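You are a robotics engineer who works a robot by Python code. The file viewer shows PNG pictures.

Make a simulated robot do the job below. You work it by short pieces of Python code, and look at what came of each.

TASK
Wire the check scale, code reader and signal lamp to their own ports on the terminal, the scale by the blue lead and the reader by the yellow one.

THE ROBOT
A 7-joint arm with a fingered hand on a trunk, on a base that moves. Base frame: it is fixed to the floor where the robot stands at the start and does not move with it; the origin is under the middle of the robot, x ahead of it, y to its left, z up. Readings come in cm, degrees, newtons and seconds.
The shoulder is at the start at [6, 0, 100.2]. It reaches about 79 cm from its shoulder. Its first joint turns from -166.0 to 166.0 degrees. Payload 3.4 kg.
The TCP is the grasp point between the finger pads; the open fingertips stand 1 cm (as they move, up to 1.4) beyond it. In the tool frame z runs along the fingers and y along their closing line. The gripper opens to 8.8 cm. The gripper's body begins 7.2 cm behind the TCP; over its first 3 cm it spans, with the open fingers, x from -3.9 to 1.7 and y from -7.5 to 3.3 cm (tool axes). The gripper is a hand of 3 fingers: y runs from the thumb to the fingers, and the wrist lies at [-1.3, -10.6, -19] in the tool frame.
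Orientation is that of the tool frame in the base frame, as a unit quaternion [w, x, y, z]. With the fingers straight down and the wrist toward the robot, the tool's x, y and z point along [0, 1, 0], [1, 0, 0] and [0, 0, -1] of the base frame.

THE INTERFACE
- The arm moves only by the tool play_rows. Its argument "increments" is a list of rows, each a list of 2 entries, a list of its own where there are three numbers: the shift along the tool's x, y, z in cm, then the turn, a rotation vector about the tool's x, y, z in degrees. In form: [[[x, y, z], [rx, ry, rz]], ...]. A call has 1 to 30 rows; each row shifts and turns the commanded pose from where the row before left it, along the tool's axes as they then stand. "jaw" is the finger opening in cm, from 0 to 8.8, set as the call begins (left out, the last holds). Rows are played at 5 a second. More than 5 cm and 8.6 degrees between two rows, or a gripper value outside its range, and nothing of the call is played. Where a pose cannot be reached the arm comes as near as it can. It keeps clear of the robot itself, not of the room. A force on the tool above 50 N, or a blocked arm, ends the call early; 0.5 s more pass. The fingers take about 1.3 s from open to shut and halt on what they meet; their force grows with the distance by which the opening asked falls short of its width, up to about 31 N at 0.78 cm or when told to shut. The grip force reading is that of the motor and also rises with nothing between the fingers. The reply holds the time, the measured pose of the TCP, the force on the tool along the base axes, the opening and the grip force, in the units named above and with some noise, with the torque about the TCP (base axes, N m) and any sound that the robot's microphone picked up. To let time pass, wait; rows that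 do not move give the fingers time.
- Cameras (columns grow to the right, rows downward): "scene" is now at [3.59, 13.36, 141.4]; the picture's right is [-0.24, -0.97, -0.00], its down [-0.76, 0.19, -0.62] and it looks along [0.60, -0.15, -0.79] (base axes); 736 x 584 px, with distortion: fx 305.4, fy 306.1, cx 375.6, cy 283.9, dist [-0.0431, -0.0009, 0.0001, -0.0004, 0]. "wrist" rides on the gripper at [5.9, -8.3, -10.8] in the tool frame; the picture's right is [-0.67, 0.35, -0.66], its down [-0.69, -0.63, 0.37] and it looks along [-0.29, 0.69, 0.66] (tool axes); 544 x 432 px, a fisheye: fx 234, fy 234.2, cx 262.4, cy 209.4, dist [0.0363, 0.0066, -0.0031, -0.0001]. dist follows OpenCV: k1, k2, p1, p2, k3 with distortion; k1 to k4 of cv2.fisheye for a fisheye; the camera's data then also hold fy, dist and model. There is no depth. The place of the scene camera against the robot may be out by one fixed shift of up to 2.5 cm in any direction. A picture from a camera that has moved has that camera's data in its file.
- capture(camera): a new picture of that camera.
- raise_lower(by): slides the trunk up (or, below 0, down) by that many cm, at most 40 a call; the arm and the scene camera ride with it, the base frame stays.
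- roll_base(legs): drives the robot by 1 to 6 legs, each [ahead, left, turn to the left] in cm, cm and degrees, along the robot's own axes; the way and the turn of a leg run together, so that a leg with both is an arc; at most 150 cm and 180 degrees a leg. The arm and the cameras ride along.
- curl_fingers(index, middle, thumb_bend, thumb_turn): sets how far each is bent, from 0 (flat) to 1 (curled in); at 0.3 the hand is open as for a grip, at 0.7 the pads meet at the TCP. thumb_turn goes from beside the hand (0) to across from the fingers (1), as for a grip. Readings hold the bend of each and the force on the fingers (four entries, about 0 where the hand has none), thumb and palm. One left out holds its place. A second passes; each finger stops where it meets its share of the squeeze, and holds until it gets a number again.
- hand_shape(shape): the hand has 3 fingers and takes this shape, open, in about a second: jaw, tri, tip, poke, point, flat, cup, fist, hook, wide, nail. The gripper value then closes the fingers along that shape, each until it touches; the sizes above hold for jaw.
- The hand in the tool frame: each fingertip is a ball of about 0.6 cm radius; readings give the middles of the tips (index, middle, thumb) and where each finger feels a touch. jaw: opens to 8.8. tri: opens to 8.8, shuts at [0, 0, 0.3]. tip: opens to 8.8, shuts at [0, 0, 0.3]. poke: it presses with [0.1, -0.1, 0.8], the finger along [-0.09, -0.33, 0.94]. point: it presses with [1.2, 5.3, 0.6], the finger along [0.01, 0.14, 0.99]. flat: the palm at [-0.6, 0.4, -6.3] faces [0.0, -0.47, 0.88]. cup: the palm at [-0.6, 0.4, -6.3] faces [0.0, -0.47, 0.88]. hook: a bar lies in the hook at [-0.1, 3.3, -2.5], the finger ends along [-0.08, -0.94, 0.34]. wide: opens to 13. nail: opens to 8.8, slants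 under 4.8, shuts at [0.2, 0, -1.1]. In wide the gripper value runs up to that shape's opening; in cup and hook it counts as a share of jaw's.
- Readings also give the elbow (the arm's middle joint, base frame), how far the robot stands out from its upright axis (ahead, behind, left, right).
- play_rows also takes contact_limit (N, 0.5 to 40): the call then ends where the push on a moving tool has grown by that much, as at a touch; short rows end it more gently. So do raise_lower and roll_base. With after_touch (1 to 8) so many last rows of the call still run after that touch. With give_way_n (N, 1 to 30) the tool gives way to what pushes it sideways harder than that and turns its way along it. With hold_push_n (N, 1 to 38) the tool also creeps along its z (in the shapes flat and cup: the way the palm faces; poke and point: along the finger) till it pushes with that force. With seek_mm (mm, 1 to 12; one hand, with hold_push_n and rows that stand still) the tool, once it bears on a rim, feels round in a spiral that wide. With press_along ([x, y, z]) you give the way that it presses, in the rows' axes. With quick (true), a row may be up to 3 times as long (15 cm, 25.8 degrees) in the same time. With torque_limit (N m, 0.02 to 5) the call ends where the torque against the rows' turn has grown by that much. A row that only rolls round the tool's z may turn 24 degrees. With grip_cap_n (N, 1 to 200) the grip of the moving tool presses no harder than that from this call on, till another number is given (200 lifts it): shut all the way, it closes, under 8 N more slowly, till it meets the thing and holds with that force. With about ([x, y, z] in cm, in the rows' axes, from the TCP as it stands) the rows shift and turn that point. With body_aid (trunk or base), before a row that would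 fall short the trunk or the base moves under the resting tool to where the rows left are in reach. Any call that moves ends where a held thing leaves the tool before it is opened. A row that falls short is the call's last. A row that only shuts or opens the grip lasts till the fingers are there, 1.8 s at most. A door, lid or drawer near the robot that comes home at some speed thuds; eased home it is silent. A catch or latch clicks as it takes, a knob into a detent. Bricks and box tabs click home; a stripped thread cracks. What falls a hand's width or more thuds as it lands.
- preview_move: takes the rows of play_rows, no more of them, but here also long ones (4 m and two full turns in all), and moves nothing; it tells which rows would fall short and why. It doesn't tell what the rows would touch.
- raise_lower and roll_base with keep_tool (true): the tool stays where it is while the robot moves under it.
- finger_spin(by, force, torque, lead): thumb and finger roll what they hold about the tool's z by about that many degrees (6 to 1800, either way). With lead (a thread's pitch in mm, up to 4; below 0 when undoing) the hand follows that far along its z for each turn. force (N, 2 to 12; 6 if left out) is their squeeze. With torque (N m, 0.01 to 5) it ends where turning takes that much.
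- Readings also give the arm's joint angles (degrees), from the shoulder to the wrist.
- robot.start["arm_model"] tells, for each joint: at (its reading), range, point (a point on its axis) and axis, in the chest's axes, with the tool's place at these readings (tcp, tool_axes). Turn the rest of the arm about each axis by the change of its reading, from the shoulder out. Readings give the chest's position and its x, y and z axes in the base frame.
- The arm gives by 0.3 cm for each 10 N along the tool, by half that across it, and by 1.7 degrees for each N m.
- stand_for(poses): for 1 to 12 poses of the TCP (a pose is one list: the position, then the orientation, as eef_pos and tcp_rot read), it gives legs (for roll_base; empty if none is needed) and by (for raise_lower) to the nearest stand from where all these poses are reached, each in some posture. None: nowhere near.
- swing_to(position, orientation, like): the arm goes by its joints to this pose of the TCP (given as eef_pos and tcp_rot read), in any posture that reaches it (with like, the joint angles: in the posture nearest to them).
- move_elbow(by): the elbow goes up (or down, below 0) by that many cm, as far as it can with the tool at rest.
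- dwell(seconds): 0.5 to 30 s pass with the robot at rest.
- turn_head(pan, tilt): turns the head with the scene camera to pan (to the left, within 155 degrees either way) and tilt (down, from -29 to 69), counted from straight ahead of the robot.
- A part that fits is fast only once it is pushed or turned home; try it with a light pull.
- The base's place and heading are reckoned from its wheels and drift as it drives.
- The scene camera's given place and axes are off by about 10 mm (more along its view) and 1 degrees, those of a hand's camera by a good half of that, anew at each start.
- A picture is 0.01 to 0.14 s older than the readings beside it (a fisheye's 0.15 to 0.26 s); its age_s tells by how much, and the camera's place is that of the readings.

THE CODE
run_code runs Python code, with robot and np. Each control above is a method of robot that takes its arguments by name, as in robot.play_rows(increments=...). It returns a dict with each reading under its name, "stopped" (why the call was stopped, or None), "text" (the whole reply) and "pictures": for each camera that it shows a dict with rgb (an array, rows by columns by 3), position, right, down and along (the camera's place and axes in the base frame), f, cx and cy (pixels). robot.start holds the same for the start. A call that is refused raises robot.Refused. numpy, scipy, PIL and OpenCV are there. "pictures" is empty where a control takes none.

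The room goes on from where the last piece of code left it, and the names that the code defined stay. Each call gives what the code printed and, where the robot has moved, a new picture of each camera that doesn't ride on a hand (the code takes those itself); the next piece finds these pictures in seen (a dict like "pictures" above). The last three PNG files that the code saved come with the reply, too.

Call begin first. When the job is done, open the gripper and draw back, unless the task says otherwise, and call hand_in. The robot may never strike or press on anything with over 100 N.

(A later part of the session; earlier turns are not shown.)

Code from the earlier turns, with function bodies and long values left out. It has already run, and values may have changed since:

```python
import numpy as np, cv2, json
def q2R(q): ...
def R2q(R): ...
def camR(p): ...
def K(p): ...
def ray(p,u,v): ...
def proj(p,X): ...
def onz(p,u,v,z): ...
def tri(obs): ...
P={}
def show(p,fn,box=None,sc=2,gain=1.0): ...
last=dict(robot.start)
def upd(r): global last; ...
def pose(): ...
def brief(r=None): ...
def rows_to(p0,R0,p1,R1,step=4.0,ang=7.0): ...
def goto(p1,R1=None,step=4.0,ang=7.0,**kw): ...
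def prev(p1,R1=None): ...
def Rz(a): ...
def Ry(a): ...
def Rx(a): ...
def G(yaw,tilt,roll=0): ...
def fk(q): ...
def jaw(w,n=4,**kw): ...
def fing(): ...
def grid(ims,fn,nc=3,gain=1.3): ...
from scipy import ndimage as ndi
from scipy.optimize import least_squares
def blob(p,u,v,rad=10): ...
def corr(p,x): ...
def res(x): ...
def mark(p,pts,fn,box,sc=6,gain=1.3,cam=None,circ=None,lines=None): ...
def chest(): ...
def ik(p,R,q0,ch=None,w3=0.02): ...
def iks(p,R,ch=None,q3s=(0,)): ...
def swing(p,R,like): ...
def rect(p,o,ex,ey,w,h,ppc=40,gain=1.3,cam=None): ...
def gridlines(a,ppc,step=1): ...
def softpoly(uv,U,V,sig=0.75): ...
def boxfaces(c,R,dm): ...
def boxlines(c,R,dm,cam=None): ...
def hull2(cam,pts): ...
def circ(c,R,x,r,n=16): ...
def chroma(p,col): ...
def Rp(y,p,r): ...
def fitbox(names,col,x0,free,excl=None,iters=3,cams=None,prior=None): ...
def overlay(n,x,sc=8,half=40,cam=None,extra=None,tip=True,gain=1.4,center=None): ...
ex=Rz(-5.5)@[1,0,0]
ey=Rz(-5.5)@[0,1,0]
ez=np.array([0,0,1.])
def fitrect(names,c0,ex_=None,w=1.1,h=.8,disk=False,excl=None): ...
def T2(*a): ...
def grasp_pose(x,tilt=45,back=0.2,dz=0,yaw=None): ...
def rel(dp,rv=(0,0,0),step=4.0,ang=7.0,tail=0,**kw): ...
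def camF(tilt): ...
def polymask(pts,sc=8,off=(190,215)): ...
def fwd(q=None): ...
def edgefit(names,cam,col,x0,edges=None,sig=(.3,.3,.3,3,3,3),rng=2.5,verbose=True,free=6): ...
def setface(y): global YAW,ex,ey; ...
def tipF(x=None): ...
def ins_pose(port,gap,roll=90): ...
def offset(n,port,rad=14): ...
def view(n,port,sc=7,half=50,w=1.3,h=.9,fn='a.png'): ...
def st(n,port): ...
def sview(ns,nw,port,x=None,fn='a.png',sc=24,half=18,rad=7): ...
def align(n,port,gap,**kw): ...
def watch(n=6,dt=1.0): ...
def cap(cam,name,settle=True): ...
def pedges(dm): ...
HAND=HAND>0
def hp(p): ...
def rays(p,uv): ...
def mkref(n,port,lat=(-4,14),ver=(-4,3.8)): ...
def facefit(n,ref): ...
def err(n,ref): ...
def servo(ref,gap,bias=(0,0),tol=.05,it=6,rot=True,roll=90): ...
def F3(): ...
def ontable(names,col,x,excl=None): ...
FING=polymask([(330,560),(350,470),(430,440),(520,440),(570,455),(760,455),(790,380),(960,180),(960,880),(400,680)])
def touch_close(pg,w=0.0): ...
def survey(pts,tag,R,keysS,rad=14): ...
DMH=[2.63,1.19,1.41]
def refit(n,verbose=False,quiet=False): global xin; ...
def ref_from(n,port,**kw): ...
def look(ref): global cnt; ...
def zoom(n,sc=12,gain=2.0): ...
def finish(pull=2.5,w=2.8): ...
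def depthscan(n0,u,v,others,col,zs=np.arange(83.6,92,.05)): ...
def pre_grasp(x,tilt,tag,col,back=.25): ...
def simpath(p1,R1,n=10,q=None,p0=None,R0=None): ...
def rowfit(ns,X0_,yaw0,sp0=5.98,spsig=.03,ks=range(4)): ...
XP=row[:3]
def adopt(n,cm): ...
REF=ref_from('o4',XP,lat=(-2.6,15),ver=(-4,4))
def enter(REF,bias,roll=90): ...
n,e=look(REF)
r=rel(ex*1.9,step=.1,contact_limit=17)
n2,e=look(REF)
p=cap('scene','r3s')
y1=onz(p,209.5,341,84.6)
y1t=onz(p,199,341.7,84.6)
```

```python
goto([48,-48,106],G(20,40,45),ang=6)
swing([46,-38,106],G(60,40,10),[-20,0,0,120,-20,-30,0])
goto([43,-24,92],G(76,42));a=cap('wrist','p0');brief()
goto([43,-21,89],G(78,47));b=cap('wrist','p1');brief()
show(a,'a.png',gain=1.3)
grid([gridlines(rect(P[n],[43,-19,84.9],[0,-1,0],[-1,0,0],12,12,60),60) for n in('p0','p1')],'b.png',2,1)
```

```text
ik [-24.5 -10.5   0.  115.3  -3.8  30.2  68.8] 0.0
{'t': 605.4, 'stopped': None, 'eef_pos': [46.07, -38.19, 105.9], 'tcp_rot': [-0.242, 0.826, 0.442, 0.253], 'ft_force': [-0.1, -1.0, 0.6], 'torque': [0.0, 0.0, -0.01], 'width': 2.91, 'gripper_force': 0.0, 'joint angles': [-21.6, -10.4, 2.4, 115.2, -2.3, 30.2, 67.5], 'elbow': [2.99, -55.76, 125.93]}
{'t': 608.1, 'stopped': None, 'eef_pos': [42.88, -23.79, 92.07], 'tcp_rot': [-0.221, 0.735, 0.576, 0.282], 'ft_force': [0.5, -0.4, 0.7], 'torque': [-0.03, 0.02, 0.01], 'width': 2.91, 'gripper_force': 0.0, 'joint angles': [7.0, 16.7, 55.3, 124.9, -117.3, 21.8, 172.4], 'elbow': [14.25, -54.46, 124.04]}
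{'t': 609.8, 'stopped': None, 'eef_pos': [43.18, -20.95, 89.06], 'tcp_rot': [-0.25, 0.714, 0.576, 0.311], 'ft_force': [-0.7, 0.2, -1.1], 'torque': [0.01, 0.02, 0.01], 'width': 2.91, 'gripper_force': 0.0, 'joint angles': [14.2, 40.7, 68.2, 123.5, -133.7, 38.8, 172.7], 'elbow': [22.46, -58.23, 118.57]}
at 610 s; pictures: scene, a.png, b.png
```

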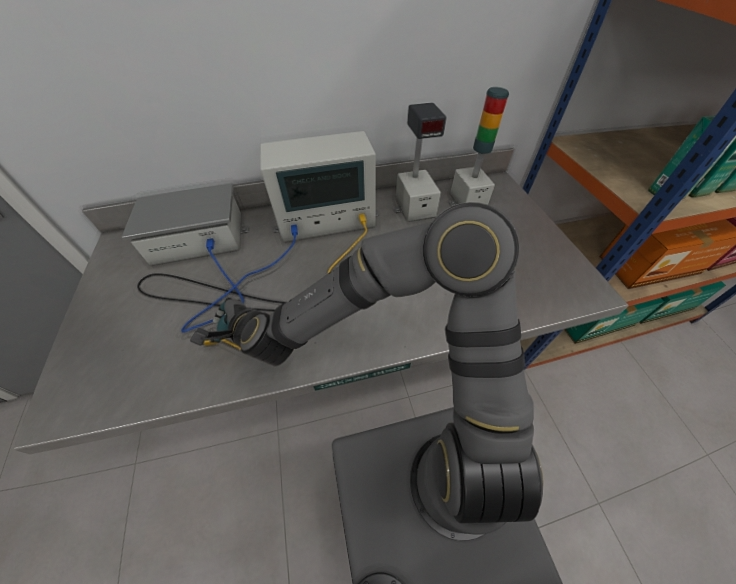

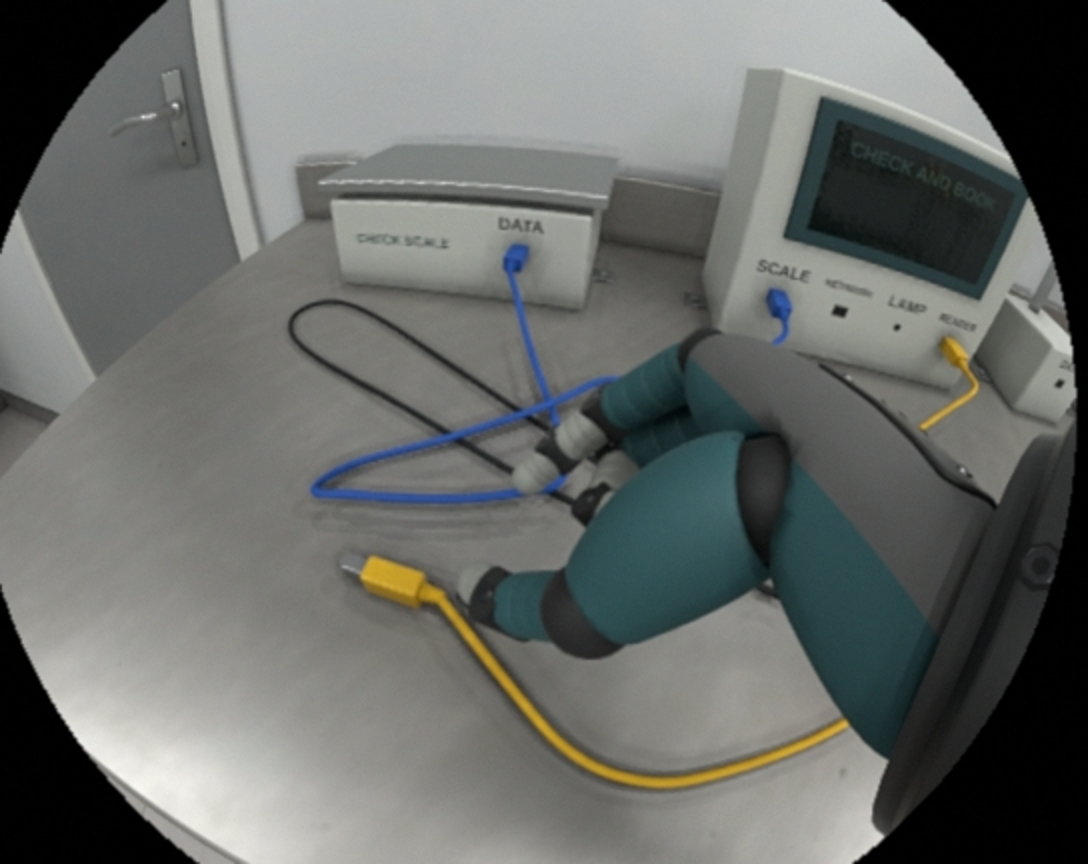

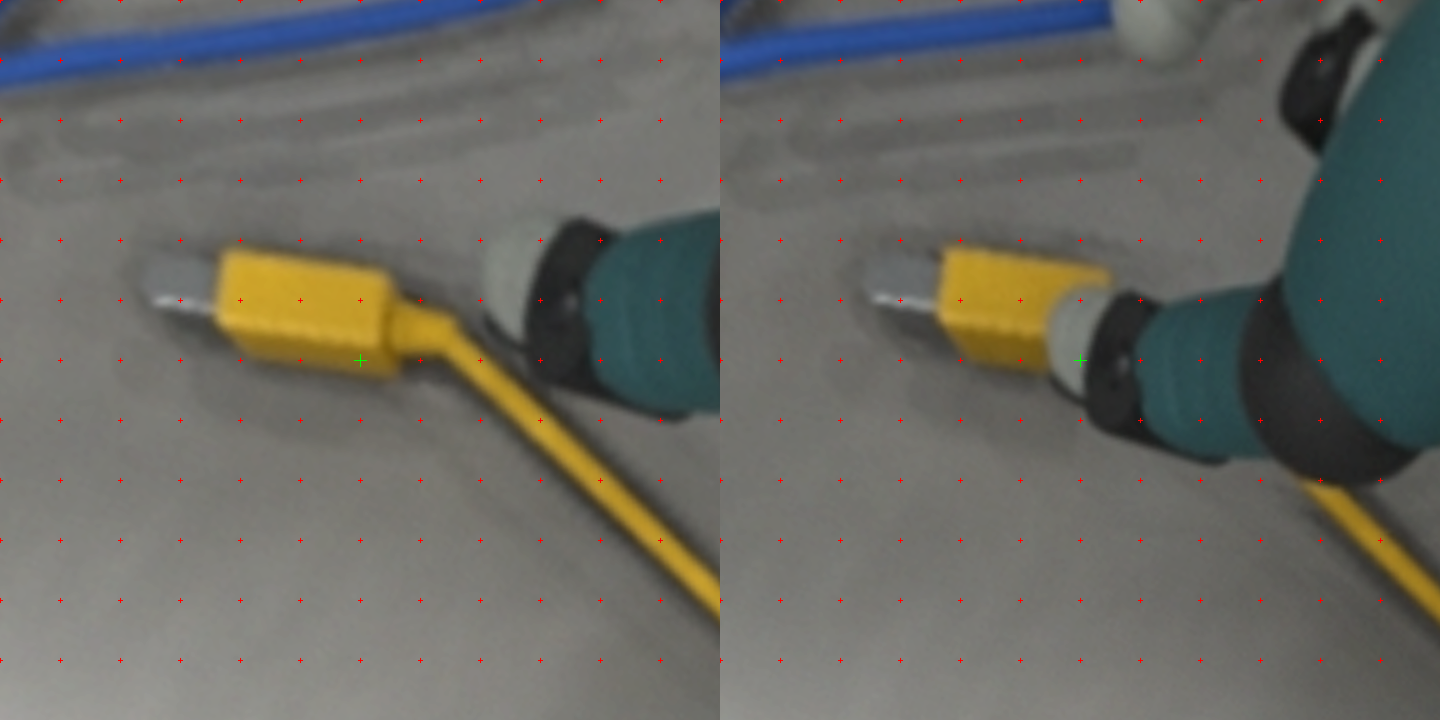

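```python
goto([44,-20,98],G(78,47))
print(ik([44,-18,99],G(80,50),np.array([-50,5,0,125,30,-15,43.])))
swing([44,-18,99],G(80,50),[-50,5,0,125,30,-15,43]);print(fwd())
xy=ontable(['p0'],'y',np.r_[43.9,-18.1,0,82],excl=lambda n:FING)
pg,Rg=grasp_pose(xy,48);simpath(pg,Rg,5)
```

```text
(array([-47.4,  10. ,  -0. , 114.2,  61.7,  -6.5,   5.1]), 0.0)
ik [-47.4  10.   -0.  114.2  61.7  -6.5   5.1] 0.0
{'t': 614.6, 'stopped': None, 'eef_pos': [44.02, -18.11, 98.98], 'tcp_rot': [-0.272, 0.694, 0.584, 0.322], 'ft_force': [0.0, 0.9, -0.3], 'torque': [-0.01, 0.03, 0.01], 'width': 2.91, 'gripper_force': 0.0, 'joint angles': [-49.7, 10.0, -2.9, 113.9, 61.9, -5.6, 4.9], 'elbow': [10.13, -49.99, 124.55]}
[[  4.6 -55.1  84.4]
 [  4.6 -55.1  99.8]
 [  5.5 -54.1 107.4]
 [ 10.3 -49.7 124.8]
 [ 17.9 -42.9 122.1]
 [ 31.1 -31.4 110.3]
 [ 36.  -27.9 106.7]]
fit [ 43.99 -18.05  84.28  81.4    0.     0.     2.7    1.22   1.4 ] rms 6.3
[-49.7  13.   -2.9 116.   31.9  -8.9  34.9] 0.0 dir [0.17 0.98 0.08] wrist [ 31. -31. 107.] cam [ 36. -21. 107.]
[-49.5  16.6  -2.9 117.3  20.1 -12.9  46.6] 0.0 dir [0.16 0.98 0.07] wrist [ 31. -32. 105.] cam [ 36. -21. 104.]
[-49.4  20.6  -2.9 118.   14.3 -17.2  52.4] 0.0 dir [0.16 0.99 0.07] wrist [ 31. -32. 102.] cam [ 36. -21. 102.]
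[-49.3  25.1  -2.9 118.2  10.9 -21.4  55.6] 0.0 dir [0.15 0.99 0.06] wrist [ 31. -32.  99.] cam [ 36. -21.  99.]
[-49.1  29.9  -2.9 117.8   8.8 -25.4  57.7] 0.0 dir [0.15 0.99 0.05] wrist [ 31. -32.  96.] cam [ 36. -21.  96.]
at 615 s; pictures: scene
```

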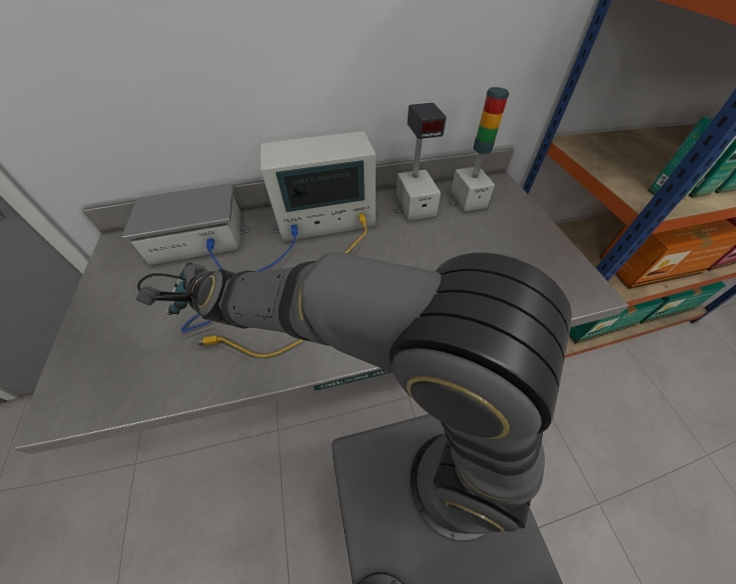

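```python
jaw(2.5,3)
goto(pg+[0,0,7],Rg,step=1.5)
x3=pre_grasp(xy,48,'p2','y');fing()
```

```text
{'t': 620.9, 'stopped': None, 'eef_pos': [44.06, -18.69, 85.44], 'tcp_rot': [-0.264, 0.691, 0.598, 0.309], 'ft_force': [-0.2, 0.6, -1.1], 'torque': [-0.01, -0.01, 0.01], 'width': 2.43, 'gripper_force': 0.1, 'joint angles': [-27.3, 29.9, 20.9, 117.9, 20.5, -26.4, 36.3], 'elbow': [18.74, -48.12, 120.51]}
fit [ 44.09 -18.18  84.28  80.88   0.     0.     2.7    1.22   1.4 ] rms 8.4
{'shape': 'tip', 'width': 2.43, 'gripper_force': 0.0, 'bend': [0.58, 0.93, 0.59, 1.0], 'finger forces': [0.0, 0.0, 0.0, 0.1, 0.0, 0.0], 'fingertips': [[0.03, 1.85, 0.23], [-0.65, -0.33, -3.94], [-0.03, -1.86, 0.3]]} {}
at 621 s; pictures: scene, a.png
```

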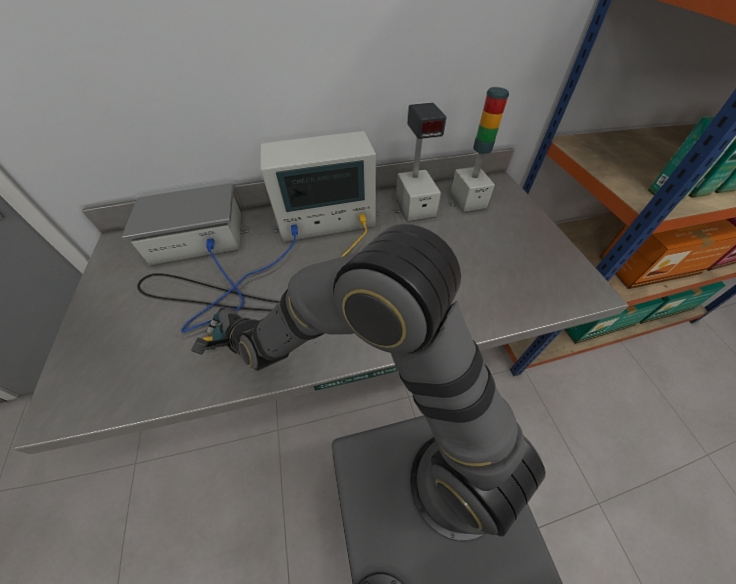

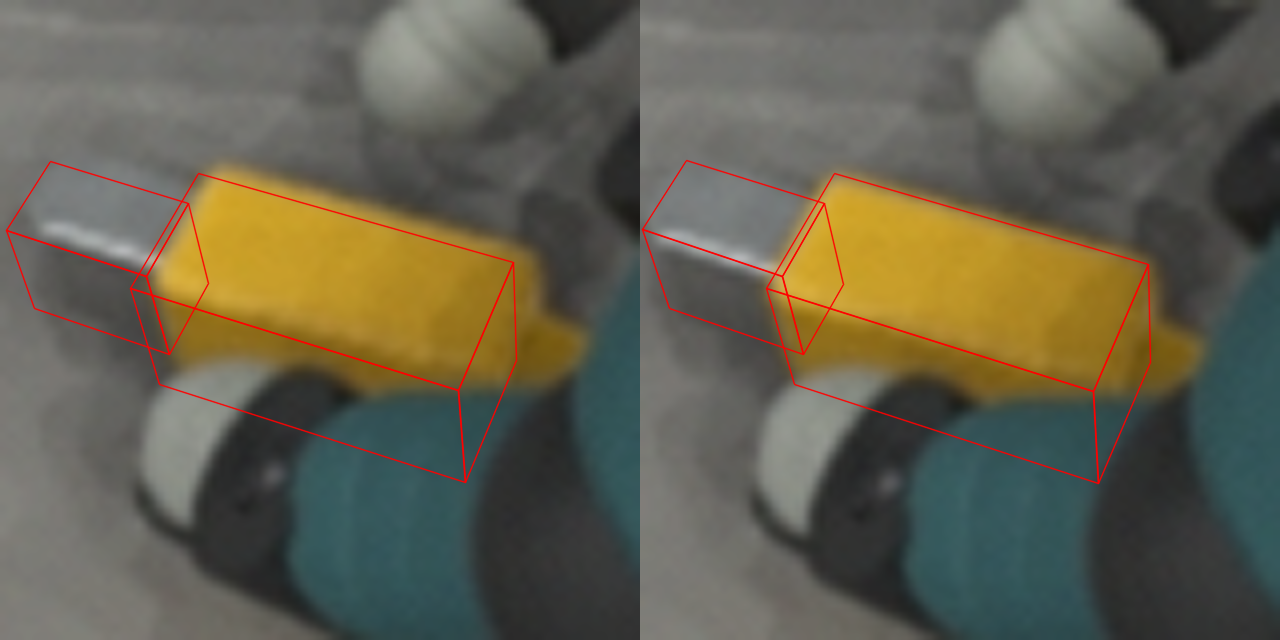

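```python
def touch_close(pg,w=0.0,zmin=84.45):
    d=pg-pose()[0];d[2]=0;rel(d)
    r=rel([0,0,zmin-pose()[0][2]],step=.1,contact_limit=2,tail=2);print('at',last['eef_pos'],last.get('touch'),last['ft_force'],last['width'])
    if r['stopped'] or last.get('touch'): rel([0,0,.08])
    jaw(0,8,grip_cap_n=6);fing()
    jaw(w,5,grip_cap_n=200);fing()
touch_close(grasp_pose(x3,48,back=.25)[0])
cap('wrist','p3');refit.y=None;xin=np.r_[.45,.15,0,0,-3,0,DMH];refit('p3')
rel([0,0,1.5],step=.5)
goto([42,-24,92],G(78,48),step=1,contact_limit=4);cap('wrist','p4');refit('p4');brief()
ps=cap('scene','p4s');sh=onz(ps,316.7,222.5,88.55)-(XP+ey*12);print(sh)
XRd=onz(ps,424,205,88.55)-sh;XLp=onz(ps,479,196.5,88.55)-sh;print(XRd,XLp)
simpath([50,-52,98],G(-5,45,90))
```

```text
at [43.89, -18.5, 84.41] [None, None, [-0.42, -2.11, 1.0]] [0.3, -0.2, 1.3] 2.44
{'shape': 'tip', 'width': 0.71, 'gripper_force': 2.6, 'bend': [0.65, 0.97, 0.65, 1.0], 'finger forces': [3.6, 0.0, 0.0, 0.1, 3.7, 0.0], 'fingertips': [[0.12, 0.9, 0.38], [-0.71, -0.34, -4.47], [0.04, -1.36, 0.34]]} {'touch': [[0.05, 0.45, 0.3], None, [-0.06, -0.79, 0.3]]}
{'shape': 'tip', 'width': 0.57, 'gripper_force': 14.5, 'bend': [0.67, 1.0, 0.66, 1.0], 'finger forces': [13.6, 0.0, 0.0, 0.1, 14.4, 0.1], 'fingertips': [[0.19, 0.8, 0.5], [-0.7, -0.26, -4.74], [-0.06, -1.07, 0.32]]} {'touch': [[0.22, 0.53, 0.35], None, [-0.02, -0.84, 0.26]]}
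plug [ 0.38  0.31  0.12  2.93 -5.05 -1.66] tip [ 2.98  0.44 -0.12]
plug [ 0.4   0.31  0.13  1.96 -5.04 -1.05] tip [ 3.   0.4 -0.1]
{'t': 634.7, 'stopped': None, 'eef_pos': [41.89, -24.0, 92.07], 'tcp_rot': [-0.255, 0.711, 0.576, 0.313], 'ft_force': [0.6, 0.4, 0.4], 'torque': [-0.02, -0.01, 0.01], 'width': 0.51, 'gripper_force': 14.1, 'joint angles': [-22.4, 9.4, 21.4, 129.9, 22.6, -17.6, 40.0], 'elbow': [11.22, -51.78, 124.73]}
[-2.0755808  -0.13676322  0.0041192 ]
[ 65.96526976 -76.77531807  88.5458808 ] [ 64.4486718  -93.34534622  88.5458808 ]
[-17.1   6.4  21.4 132.5   6.8 -15.1  64.6] 0.0 dir [0.32 0.94 0.15] wrist [ 29. -39. 104.] cam [ 36. -30. 104.]
[-11.4   4.   21.4 134.4 -14.7 -14.1  94.4] 0.0 dir [0.44 0.87 0.23] wrist [ 30. -42. 105.] cam [ 37. -33. 105.]
[ -5.6   2.2  21.4 135.6 -37.5 -14.8 125.3] 0.0 dir [0.55 0.78 0.28] wrist [ 30. -45. 105.] cam [ 39. -37. 106.]
[  0.3   0.8  21.4 136.2 -56.9 -17.2 152.4] 0.0 dir [0.67 0.67 0.32] wrist [ 31. -48. 105.] cam [ 40. -41. 106.]
[ 73.5   2.9  89.5 136.  -70.5 -18.3 172. ] 0.01 dir [0.77 0.55 0.33] wrist [ 32. -50. 106.] cam [ 42. -45. 107.]
[ 77.5  28.   93.9 135.3 -76.5  -0.4 172. ] 0.0 dir [0.85 0.42 0.31] wrist [ 32. -53. 106.] cam [ 43. -49. 107.]
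[ 81.9  30.1  93.9 133.8  24.9   4.9  78. ] 0.0 dir [0.92 0.29 0.26] wrist [ 33. -56. 107.] cam [ 44. -52. 106.]
[ 84.9  35.4  93.9 131.8   1.4   9.3 107.5] 0.0 dir [0.97 0.16 0.2 ] wrist [ 33. -58. 107.] cam [ 45. -56. 106.]
[ 86.9  41.1  93.9 129.1 -10.4  14.3 125.7] 0.0 dir [0.99 0.03 0.11] wrist [ 34. -61. 108.] cam [ 45. -60. 106.]
[ 88.3  46.3  93.9 125.8 -16.1  19.7 138.5] 0.0 dir [ 1.   -0.09 -0.  ] wrist [ 35. -63. 109.] cam [ 46. -63. 105.]
at 635 s; pictures: scene
```

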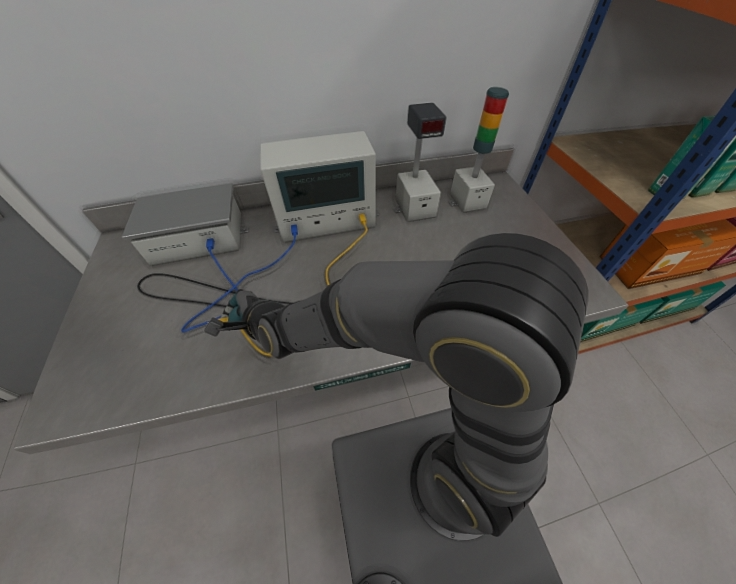

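```python
goto([46,-32,101],G(72,47,5),step=1.5);brief()
q1,e=ik([50,-50,101],G(-5,45,90),np.array([0,5,0,118,70,47,75.]));print(q1,e)
q0=np.array(last['joint angles']);c,Rc=chest()
for t in np.linspace(0,1,7): print((Rc@fk(q0+(q1-q0)*t)[0]+c).round(1))
swing([50,-50,101],G(-5,45,90),q1);fing()
cap('wrist','p5');refit('p5')
upd(robot.roll_base(legs=[[0,-17.5,0]]));print(last['robot x, y, heading'],last['eef_pos'],last['ft_force'],last['stopped'])
p=cap('wrist','p6');refit('p6');show(p,'c.png',gain=1.3)
```

```text
{'t': 638.6, 'stopped': None, 'eef_pos': [46.1, -31.94, 100.87], 'tcp_rot': [-0.267, 0.75, 0.524, 0.303], 'ft_force': [0.0, -0.2, 0.0], 'torque': [-0.03, 0.0, -0.01], 'width': 0.63, 'gripper_force': 14.5, 'joint angles': [-98.0, -10.6, -65.5, 123.4, -35.0, 8.4, 91.5], 'elbow': [7.85, -58.58, 125.62]}
[  6.3  -1.2  -0.  124.8  70.1  41.7  78.7] 0.0
[ 46.1 -32.  101. ]
[ 47.3 -36.9 100.3]
[ 47.5 -40.8  99.3]
[ 47.4 -43.5  98.5]
[ 47.6 -45.6  98.3]
[ 48.4 -47.4  99.1]
[ 50. -50. 101.]
ik [  6.3  -1.2  -0.  124.8  70.1  41.7  78.7] 0.0
{'t': 641.6, 'stopped': None, 'eef_pos': [50.06, -50.06, 100.95], 'tcp_rot': [-0.64, 0.642, -0.299, 0.298], 'ft_force': [0.2, -0.6, -0.6], 'torque': [-0.04, 0.02, -0.02], 'width': 0.5, 'gripper_force': 14.3, 'joint angles': [-37.3, -1.2, -43.3, 124.3, 69.0, 41.2, 79.4], 'elbow': [7.35, -55.71, 126.08]}
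{'shape': 'tip', 'width': 0.5, 'gripper_force': 14.3, 'bend': [0.67, 1.0, 0.66, 1.0], 'finger forces': [13.2, 0.1, 0.0, 0.0, 13.0, 0.0], 'fingertips': [[0.17, 0.83, 0.38], [-0.65, -0.07, -4.89], [0.19, -1.08, 0.26]]} {'touch': [[0.2, 0.49, 0.33], None, [0.16, -0.75, 0.26]]}
plug [ 0.44  0.31  0.12 -0.08 -2.74  0.15] tip [ 3.06  0.31 -0.01]
[-2.97, -72.16, -5.4] [48.37, -67.36, 101.01] [0.1, 0.0, -0.4] None
plug [ 0.45  0.31  0.11  0.12 -1.98  0.14] tip [3.06 0.31 0.02]
at 644 s; pictures: scene, c.png
```

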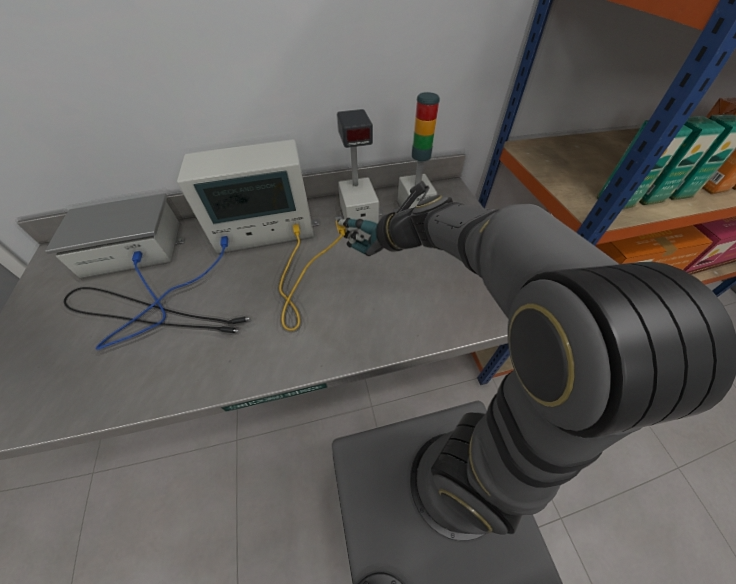

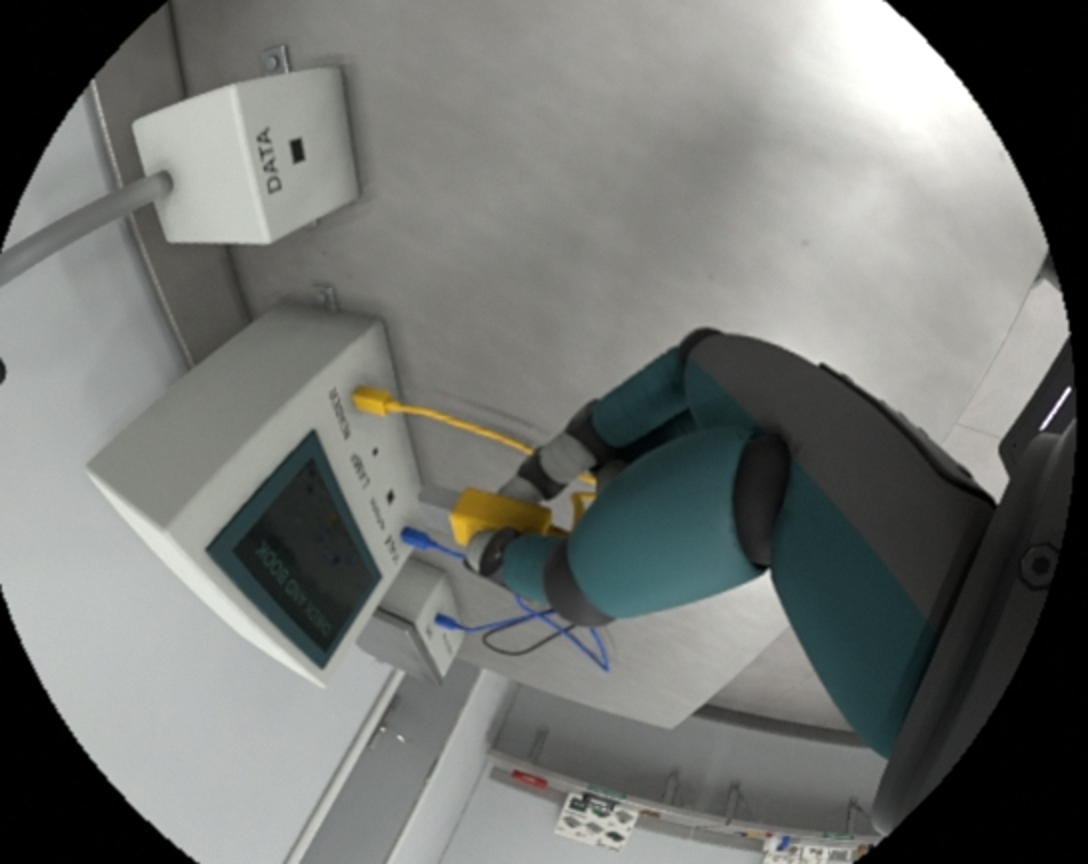

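```python
ps=cap('scene','p6s');print('rack post foot',onz(ps,483,382,0).round(0),'table corner',onz(ps,464,158,90).round(0))
RI=G(-5,43,90)
p=P['p6'];print(proj(p,XRd),blob(p,148.5,75,8))
o=survey([[55,-67,92],[52,-75,94],[56,-81,91],[54,-72,89.5],[58.5,-74.5,89.5]],'q',RI,{'rd':XRd,'tL':XP+ey*6,'tN':XP+ey*12},rad=13)
def bundle(ns,pts,rad=13):
    ob=[];ks=list(pts);Hd=ndi.binary_dilation(HAND,iterations=5)
    for j,n in enumerate(ns):
        p=P[n]
        for k,key in enumerate(ks):
            u,v=proj(p,pts[key])[0]
            if not(20<u<520 and 14<v<420) or Hd[int(v),int(u)] or np.hypot(u-262,v-209)>262: continue
            a,b,m=blob(p,u,v,rad if np.linalg.norm(pts[key]-p['position'])<22 else 7)
            if np.hypot(a-u,b-v)<6: ob.append((j,k,a,b))
    m=3*len(ks);X0_=np.concatenate([pts[k] for k in ks])
    def f(x):
        out=[(proj(corr(P[ns[j]],x[m+6*j:m+6+6*j]),x[3*k:3*k+3])[0]-[a,b])/.2 for j,k,a,b in ob]
        out.append(x[m:]/np.tile([.05]*3+[.08]*3,len(ns)));out.append((x[:m]-X0_)/3);return np.concatenate(out)
    s=least_squares(f,np.r_[X0_,np.zeros(6*len(ns))],loss='soft_l1');res_={k:s.x[3*i:3*i+3] for i,k in enumerate(ks)};print({k:v.round(2) for k,v in res_.items()},len(ob),np.std(s.fun).round(2),s.x[-6:].round(2))
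    return res_,corr(P[ns[-1]],s.x[-6:])
B,cm=bundle(['p6','q0','q1','q2','q3','q4'],{'rd':o['rd'],'tL':o.get('tL',XP+ey*6),'tN':o.get('tN',XP+ey*12)})
grid([gridlines(rect(P[n],B['rd']*[1,1,0]+[0,0,83.6],-ey,-ex,14,4,70),70) for n in('q0','q3','q4')],'b.png',1,1)
```

```text
rack post foot [  34. -124.    0.] table corner [  78. -116.   90.]
[[148.14711135  78.35507175]] (np.float64(148.22133223886294), np.float64(74.85352744497803), 64)
   rd q0 [-1.3 -5.4] 171
   rd q1 [-0.5 -3.3] 92
   rd q2 [-1.3 -1.9] 72
   rd q3 [-1.5 -4.8] 166
   rd q4 [-0.8 -3.9] 162
rd [ 65.84 -77.19  88.6 ] [0.02, 0.04, 0.06, 0.04, 0.02]
   tL q0 [-0.2  0. ] 9
   tL q1 [0.3 0.5] 5
   tL q2 [ 2.6 -9. ] 127
   tL q3 [0.1 0.1] 6
   tL q4 [  4.6 -10.3] 102
tL [ 69.31 -51.07  87.1 ] [0.54, 0.6, 0.91, 0.81, 1.02]
   tN q0 [-0.2  0.2] 15
   tN q1 [0.3 0.4] 11
   tN q2 [8.9 9. ] 77
   tN q3 [0.  0.3] 13
   tN q4 [9.4 9.8] 57
tN [ 63.74 -56.08  91.21] [0.39, 0.27, 0.31, 0.61, 0.07]
{'rd': array([ 65.74, -77.23,  88.65]), 'tL': array([ 68.42, -52.77,  88.05]), 'tN': array([ 63.35, -56.69,  91.53])} 17 6.75 [ 0.02 -0.03 -0.01 -0.49 -0.1   0.52]
at 668 s; pictures: scene, a.png, b.png
```

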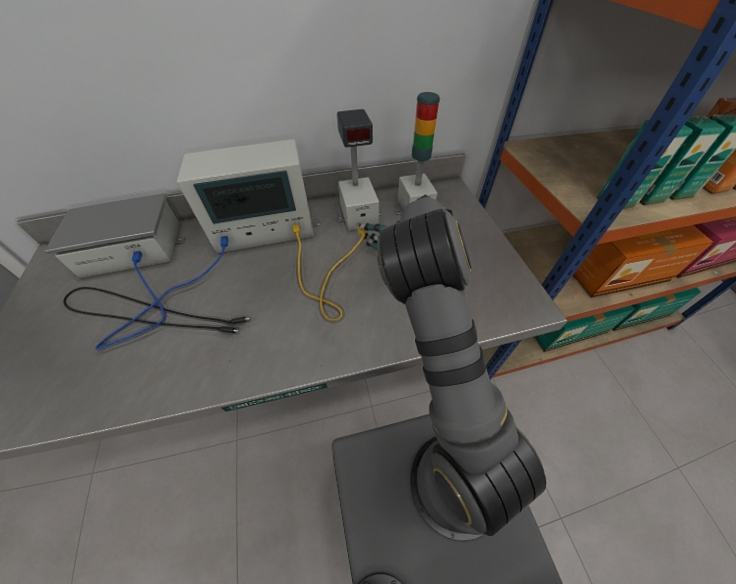

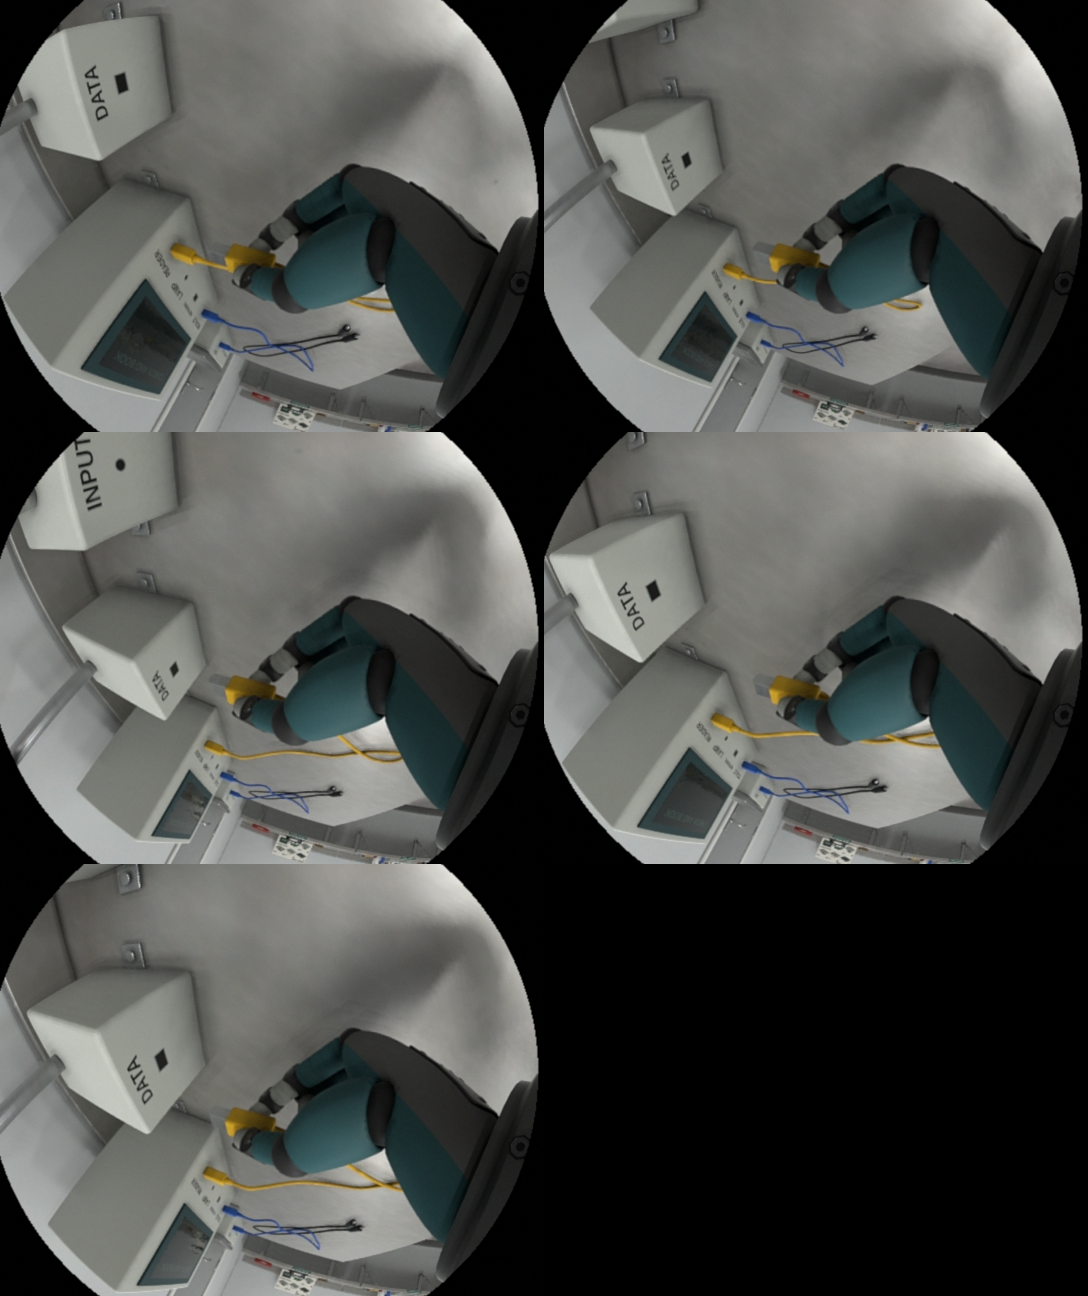

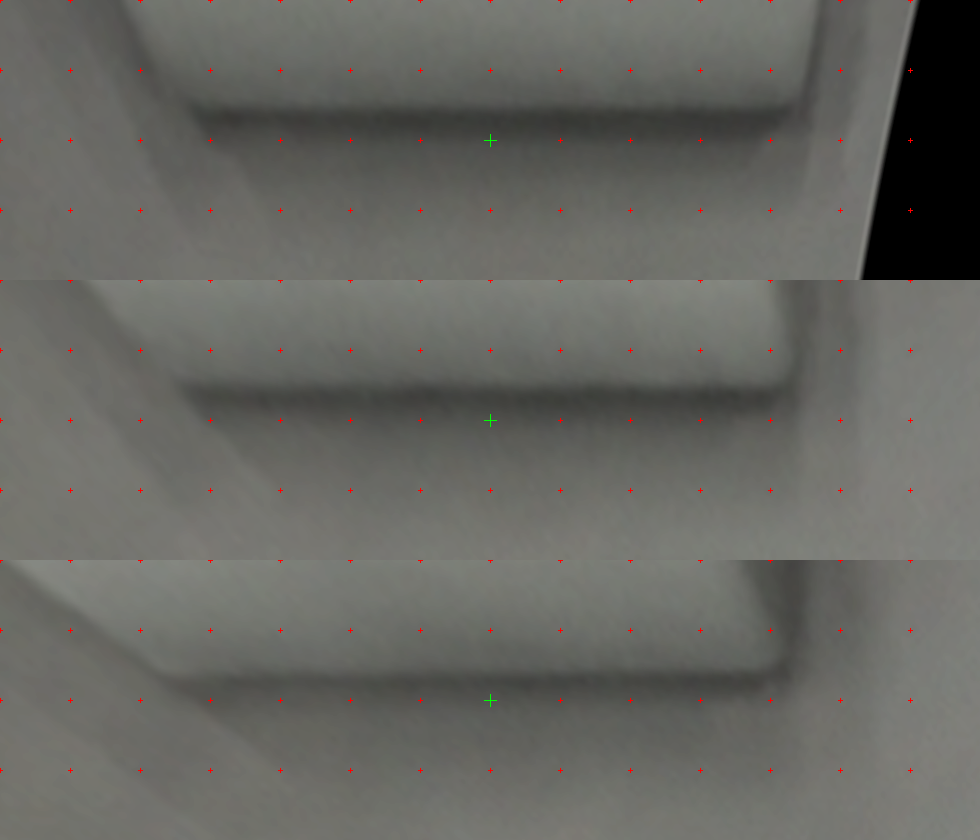

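```python
import inspect
print(brief())
cap('wrist','r0'); cap('scene','r0s',False)
show(P['r0'],'a.png',None,2); show(P['r0s'],'b.png',None,2)
```

```text
{'t': 667.7, 'stopped': None, 'eef_pos': [58.56, -74.44, 89.55], 'tcp_rot': [0.648, -0.646, 0.286, -0.286], 'ft_force': [-0.6, -0.6, -0.4], 'torque': [0.04, -0.01, -0.02], 'width': 0.54, 'gripper_force': 14.0, 'joint angles': [-16.0, 42.4, -37.7, 97.2, 94.8, 62.9, 60.8], 'elbow': [22.76, -71.09, 117.02]}
None
at 668 s; pictures: scene, a.png, b.png
```

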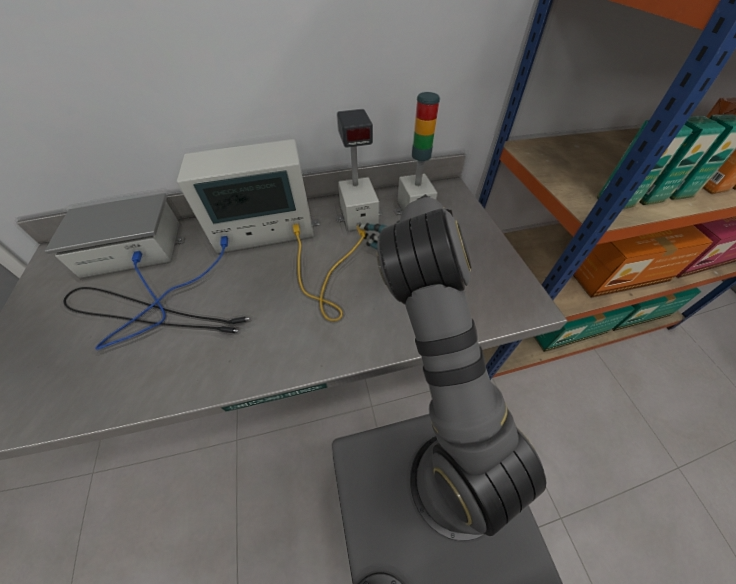

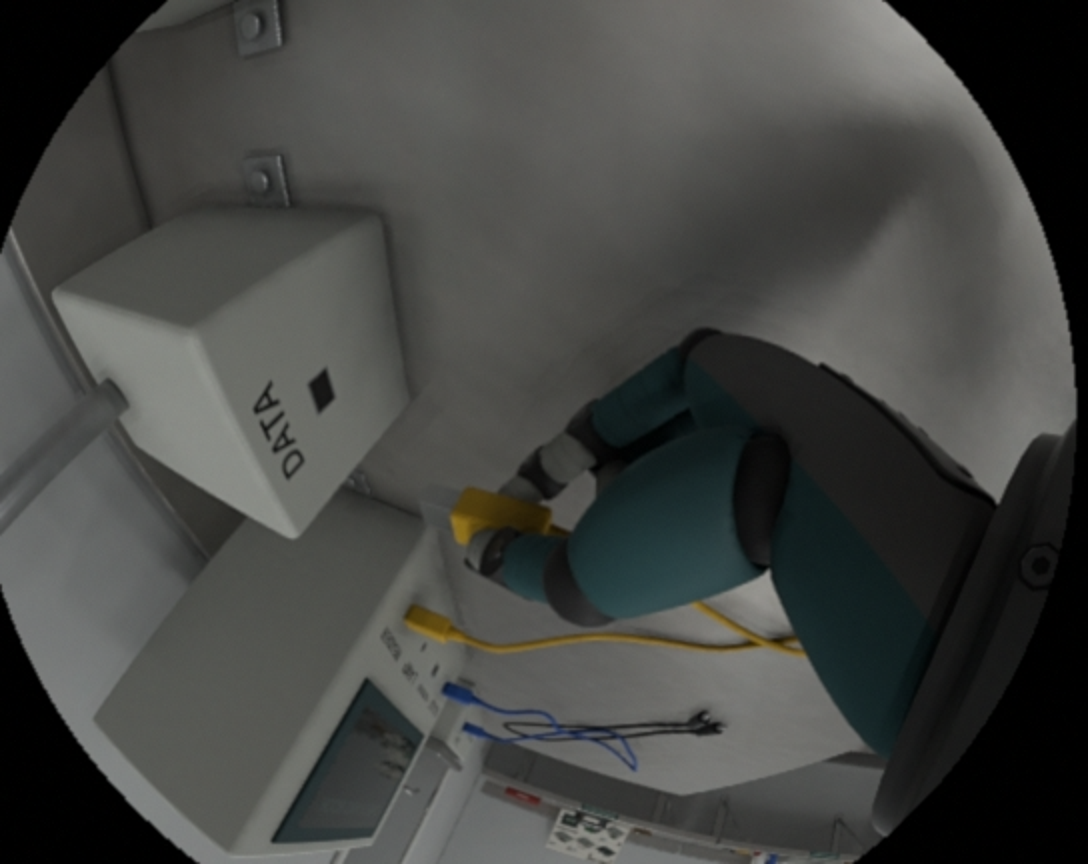

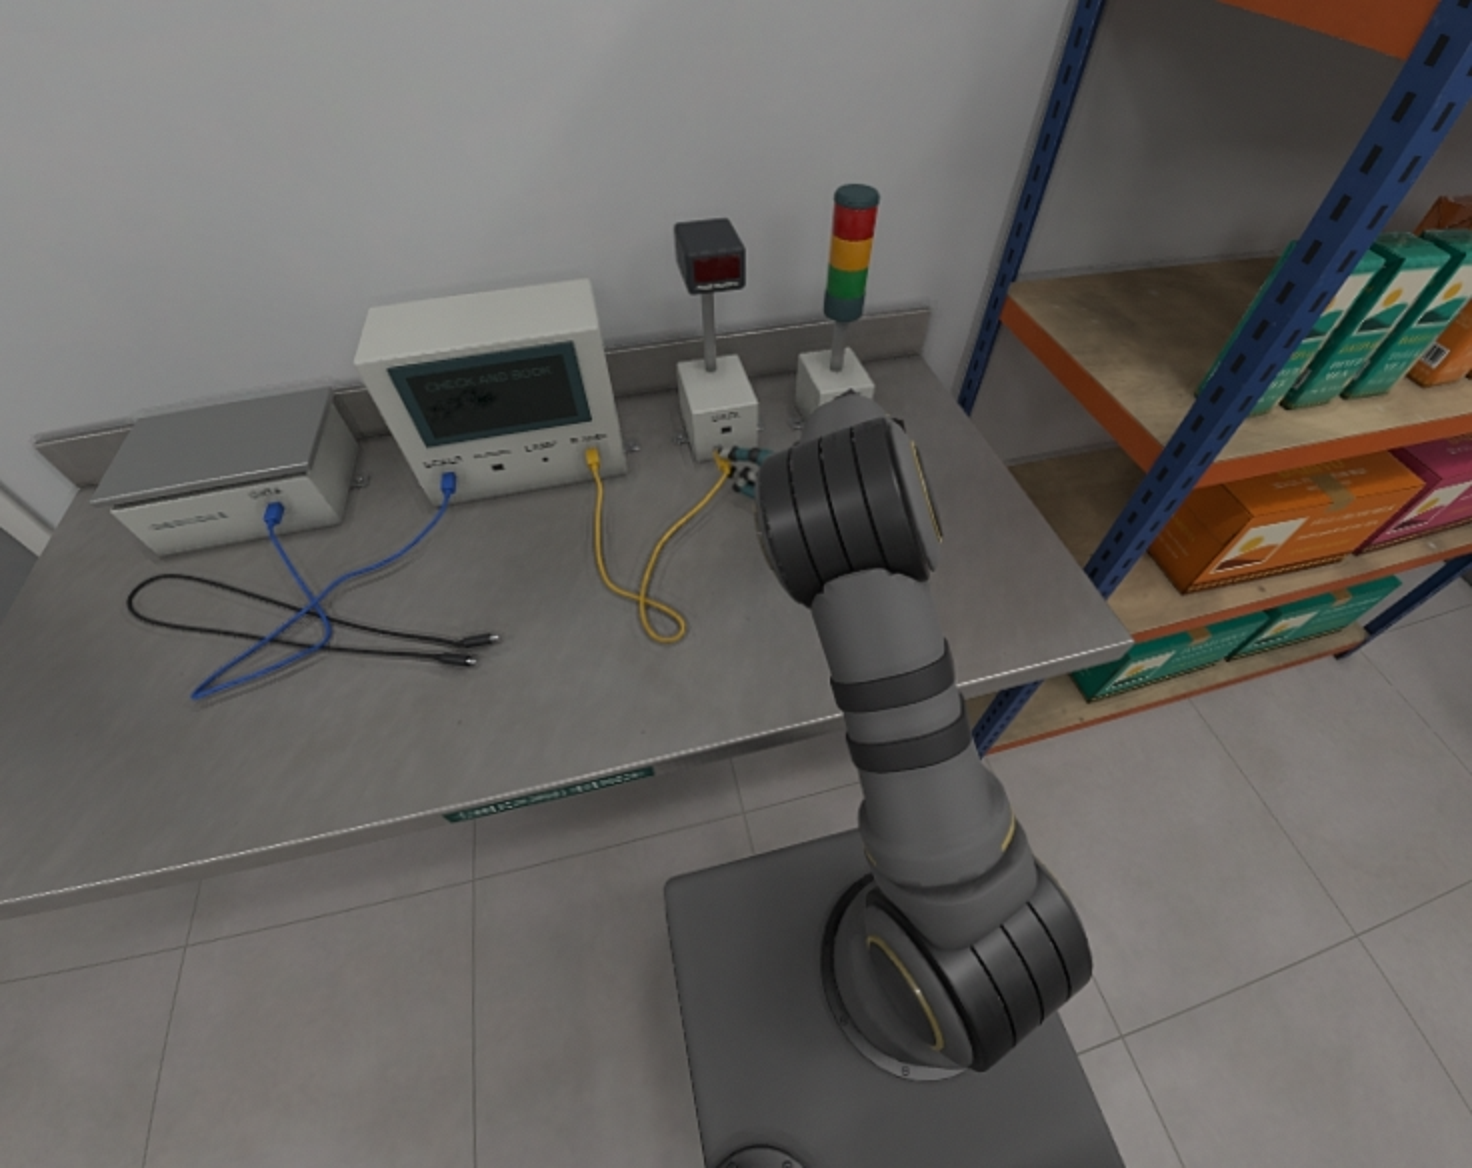

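```python
XP=o['rd']; refit('r0'); pi_,Ri=ins_pose(XP,1.6); print(pi_)
r=goto(pi_,Ri,step=1,contact_limit=3); brief()
cap('wrist','r1'); refit('r1'); e,X5=offset('r1',XP,9); view('r1',X5); cap('scene','r1s',False); sview('r1s','r1',X5,fn='b.png',rad=9)
```

```text
plug [ 0.44  0.31  0.14 -0.51 -1.28  0.  ] tip [3.05 0.28 0.09]
[ 61.22070947 -76.62944691  88.29478497]
{'t': 670.3, 'stopped': None, 'eef_pos': [61.08, -76.96, 88.29], 'tcp_rot': [0.637, -0.636, 0.306, -0.31], 'ft_force': [0.0, -0.4, -0.2], 'torque': [0.03, 0.02, 0.04], 'width': 0.54, 'gripper_force': 14.0, 'joint angles': [-12.7, 47.6, -36.4, 90.8, 97.3, 61.0, 63.2], 'elbow': [24.03, -71.57, 115.5]}
plug [ 0.44  0.3   0.14 -0.3  -1.34 -0.15] tip [3.05 0.29 0.08]
port seen [ 65.83 -77.26  88.57] area 138 port-tip (along,left,up) [ 1.68  0.03 -0.02]
shift 1.811477653551151 4.491705223542198 11
px per cm left [[-3.62  0.59]] up [[-0.14 -3.01]] along [[-0.81 -2.26]]
at 671 s; pictures: scene, a.png, b.png
```

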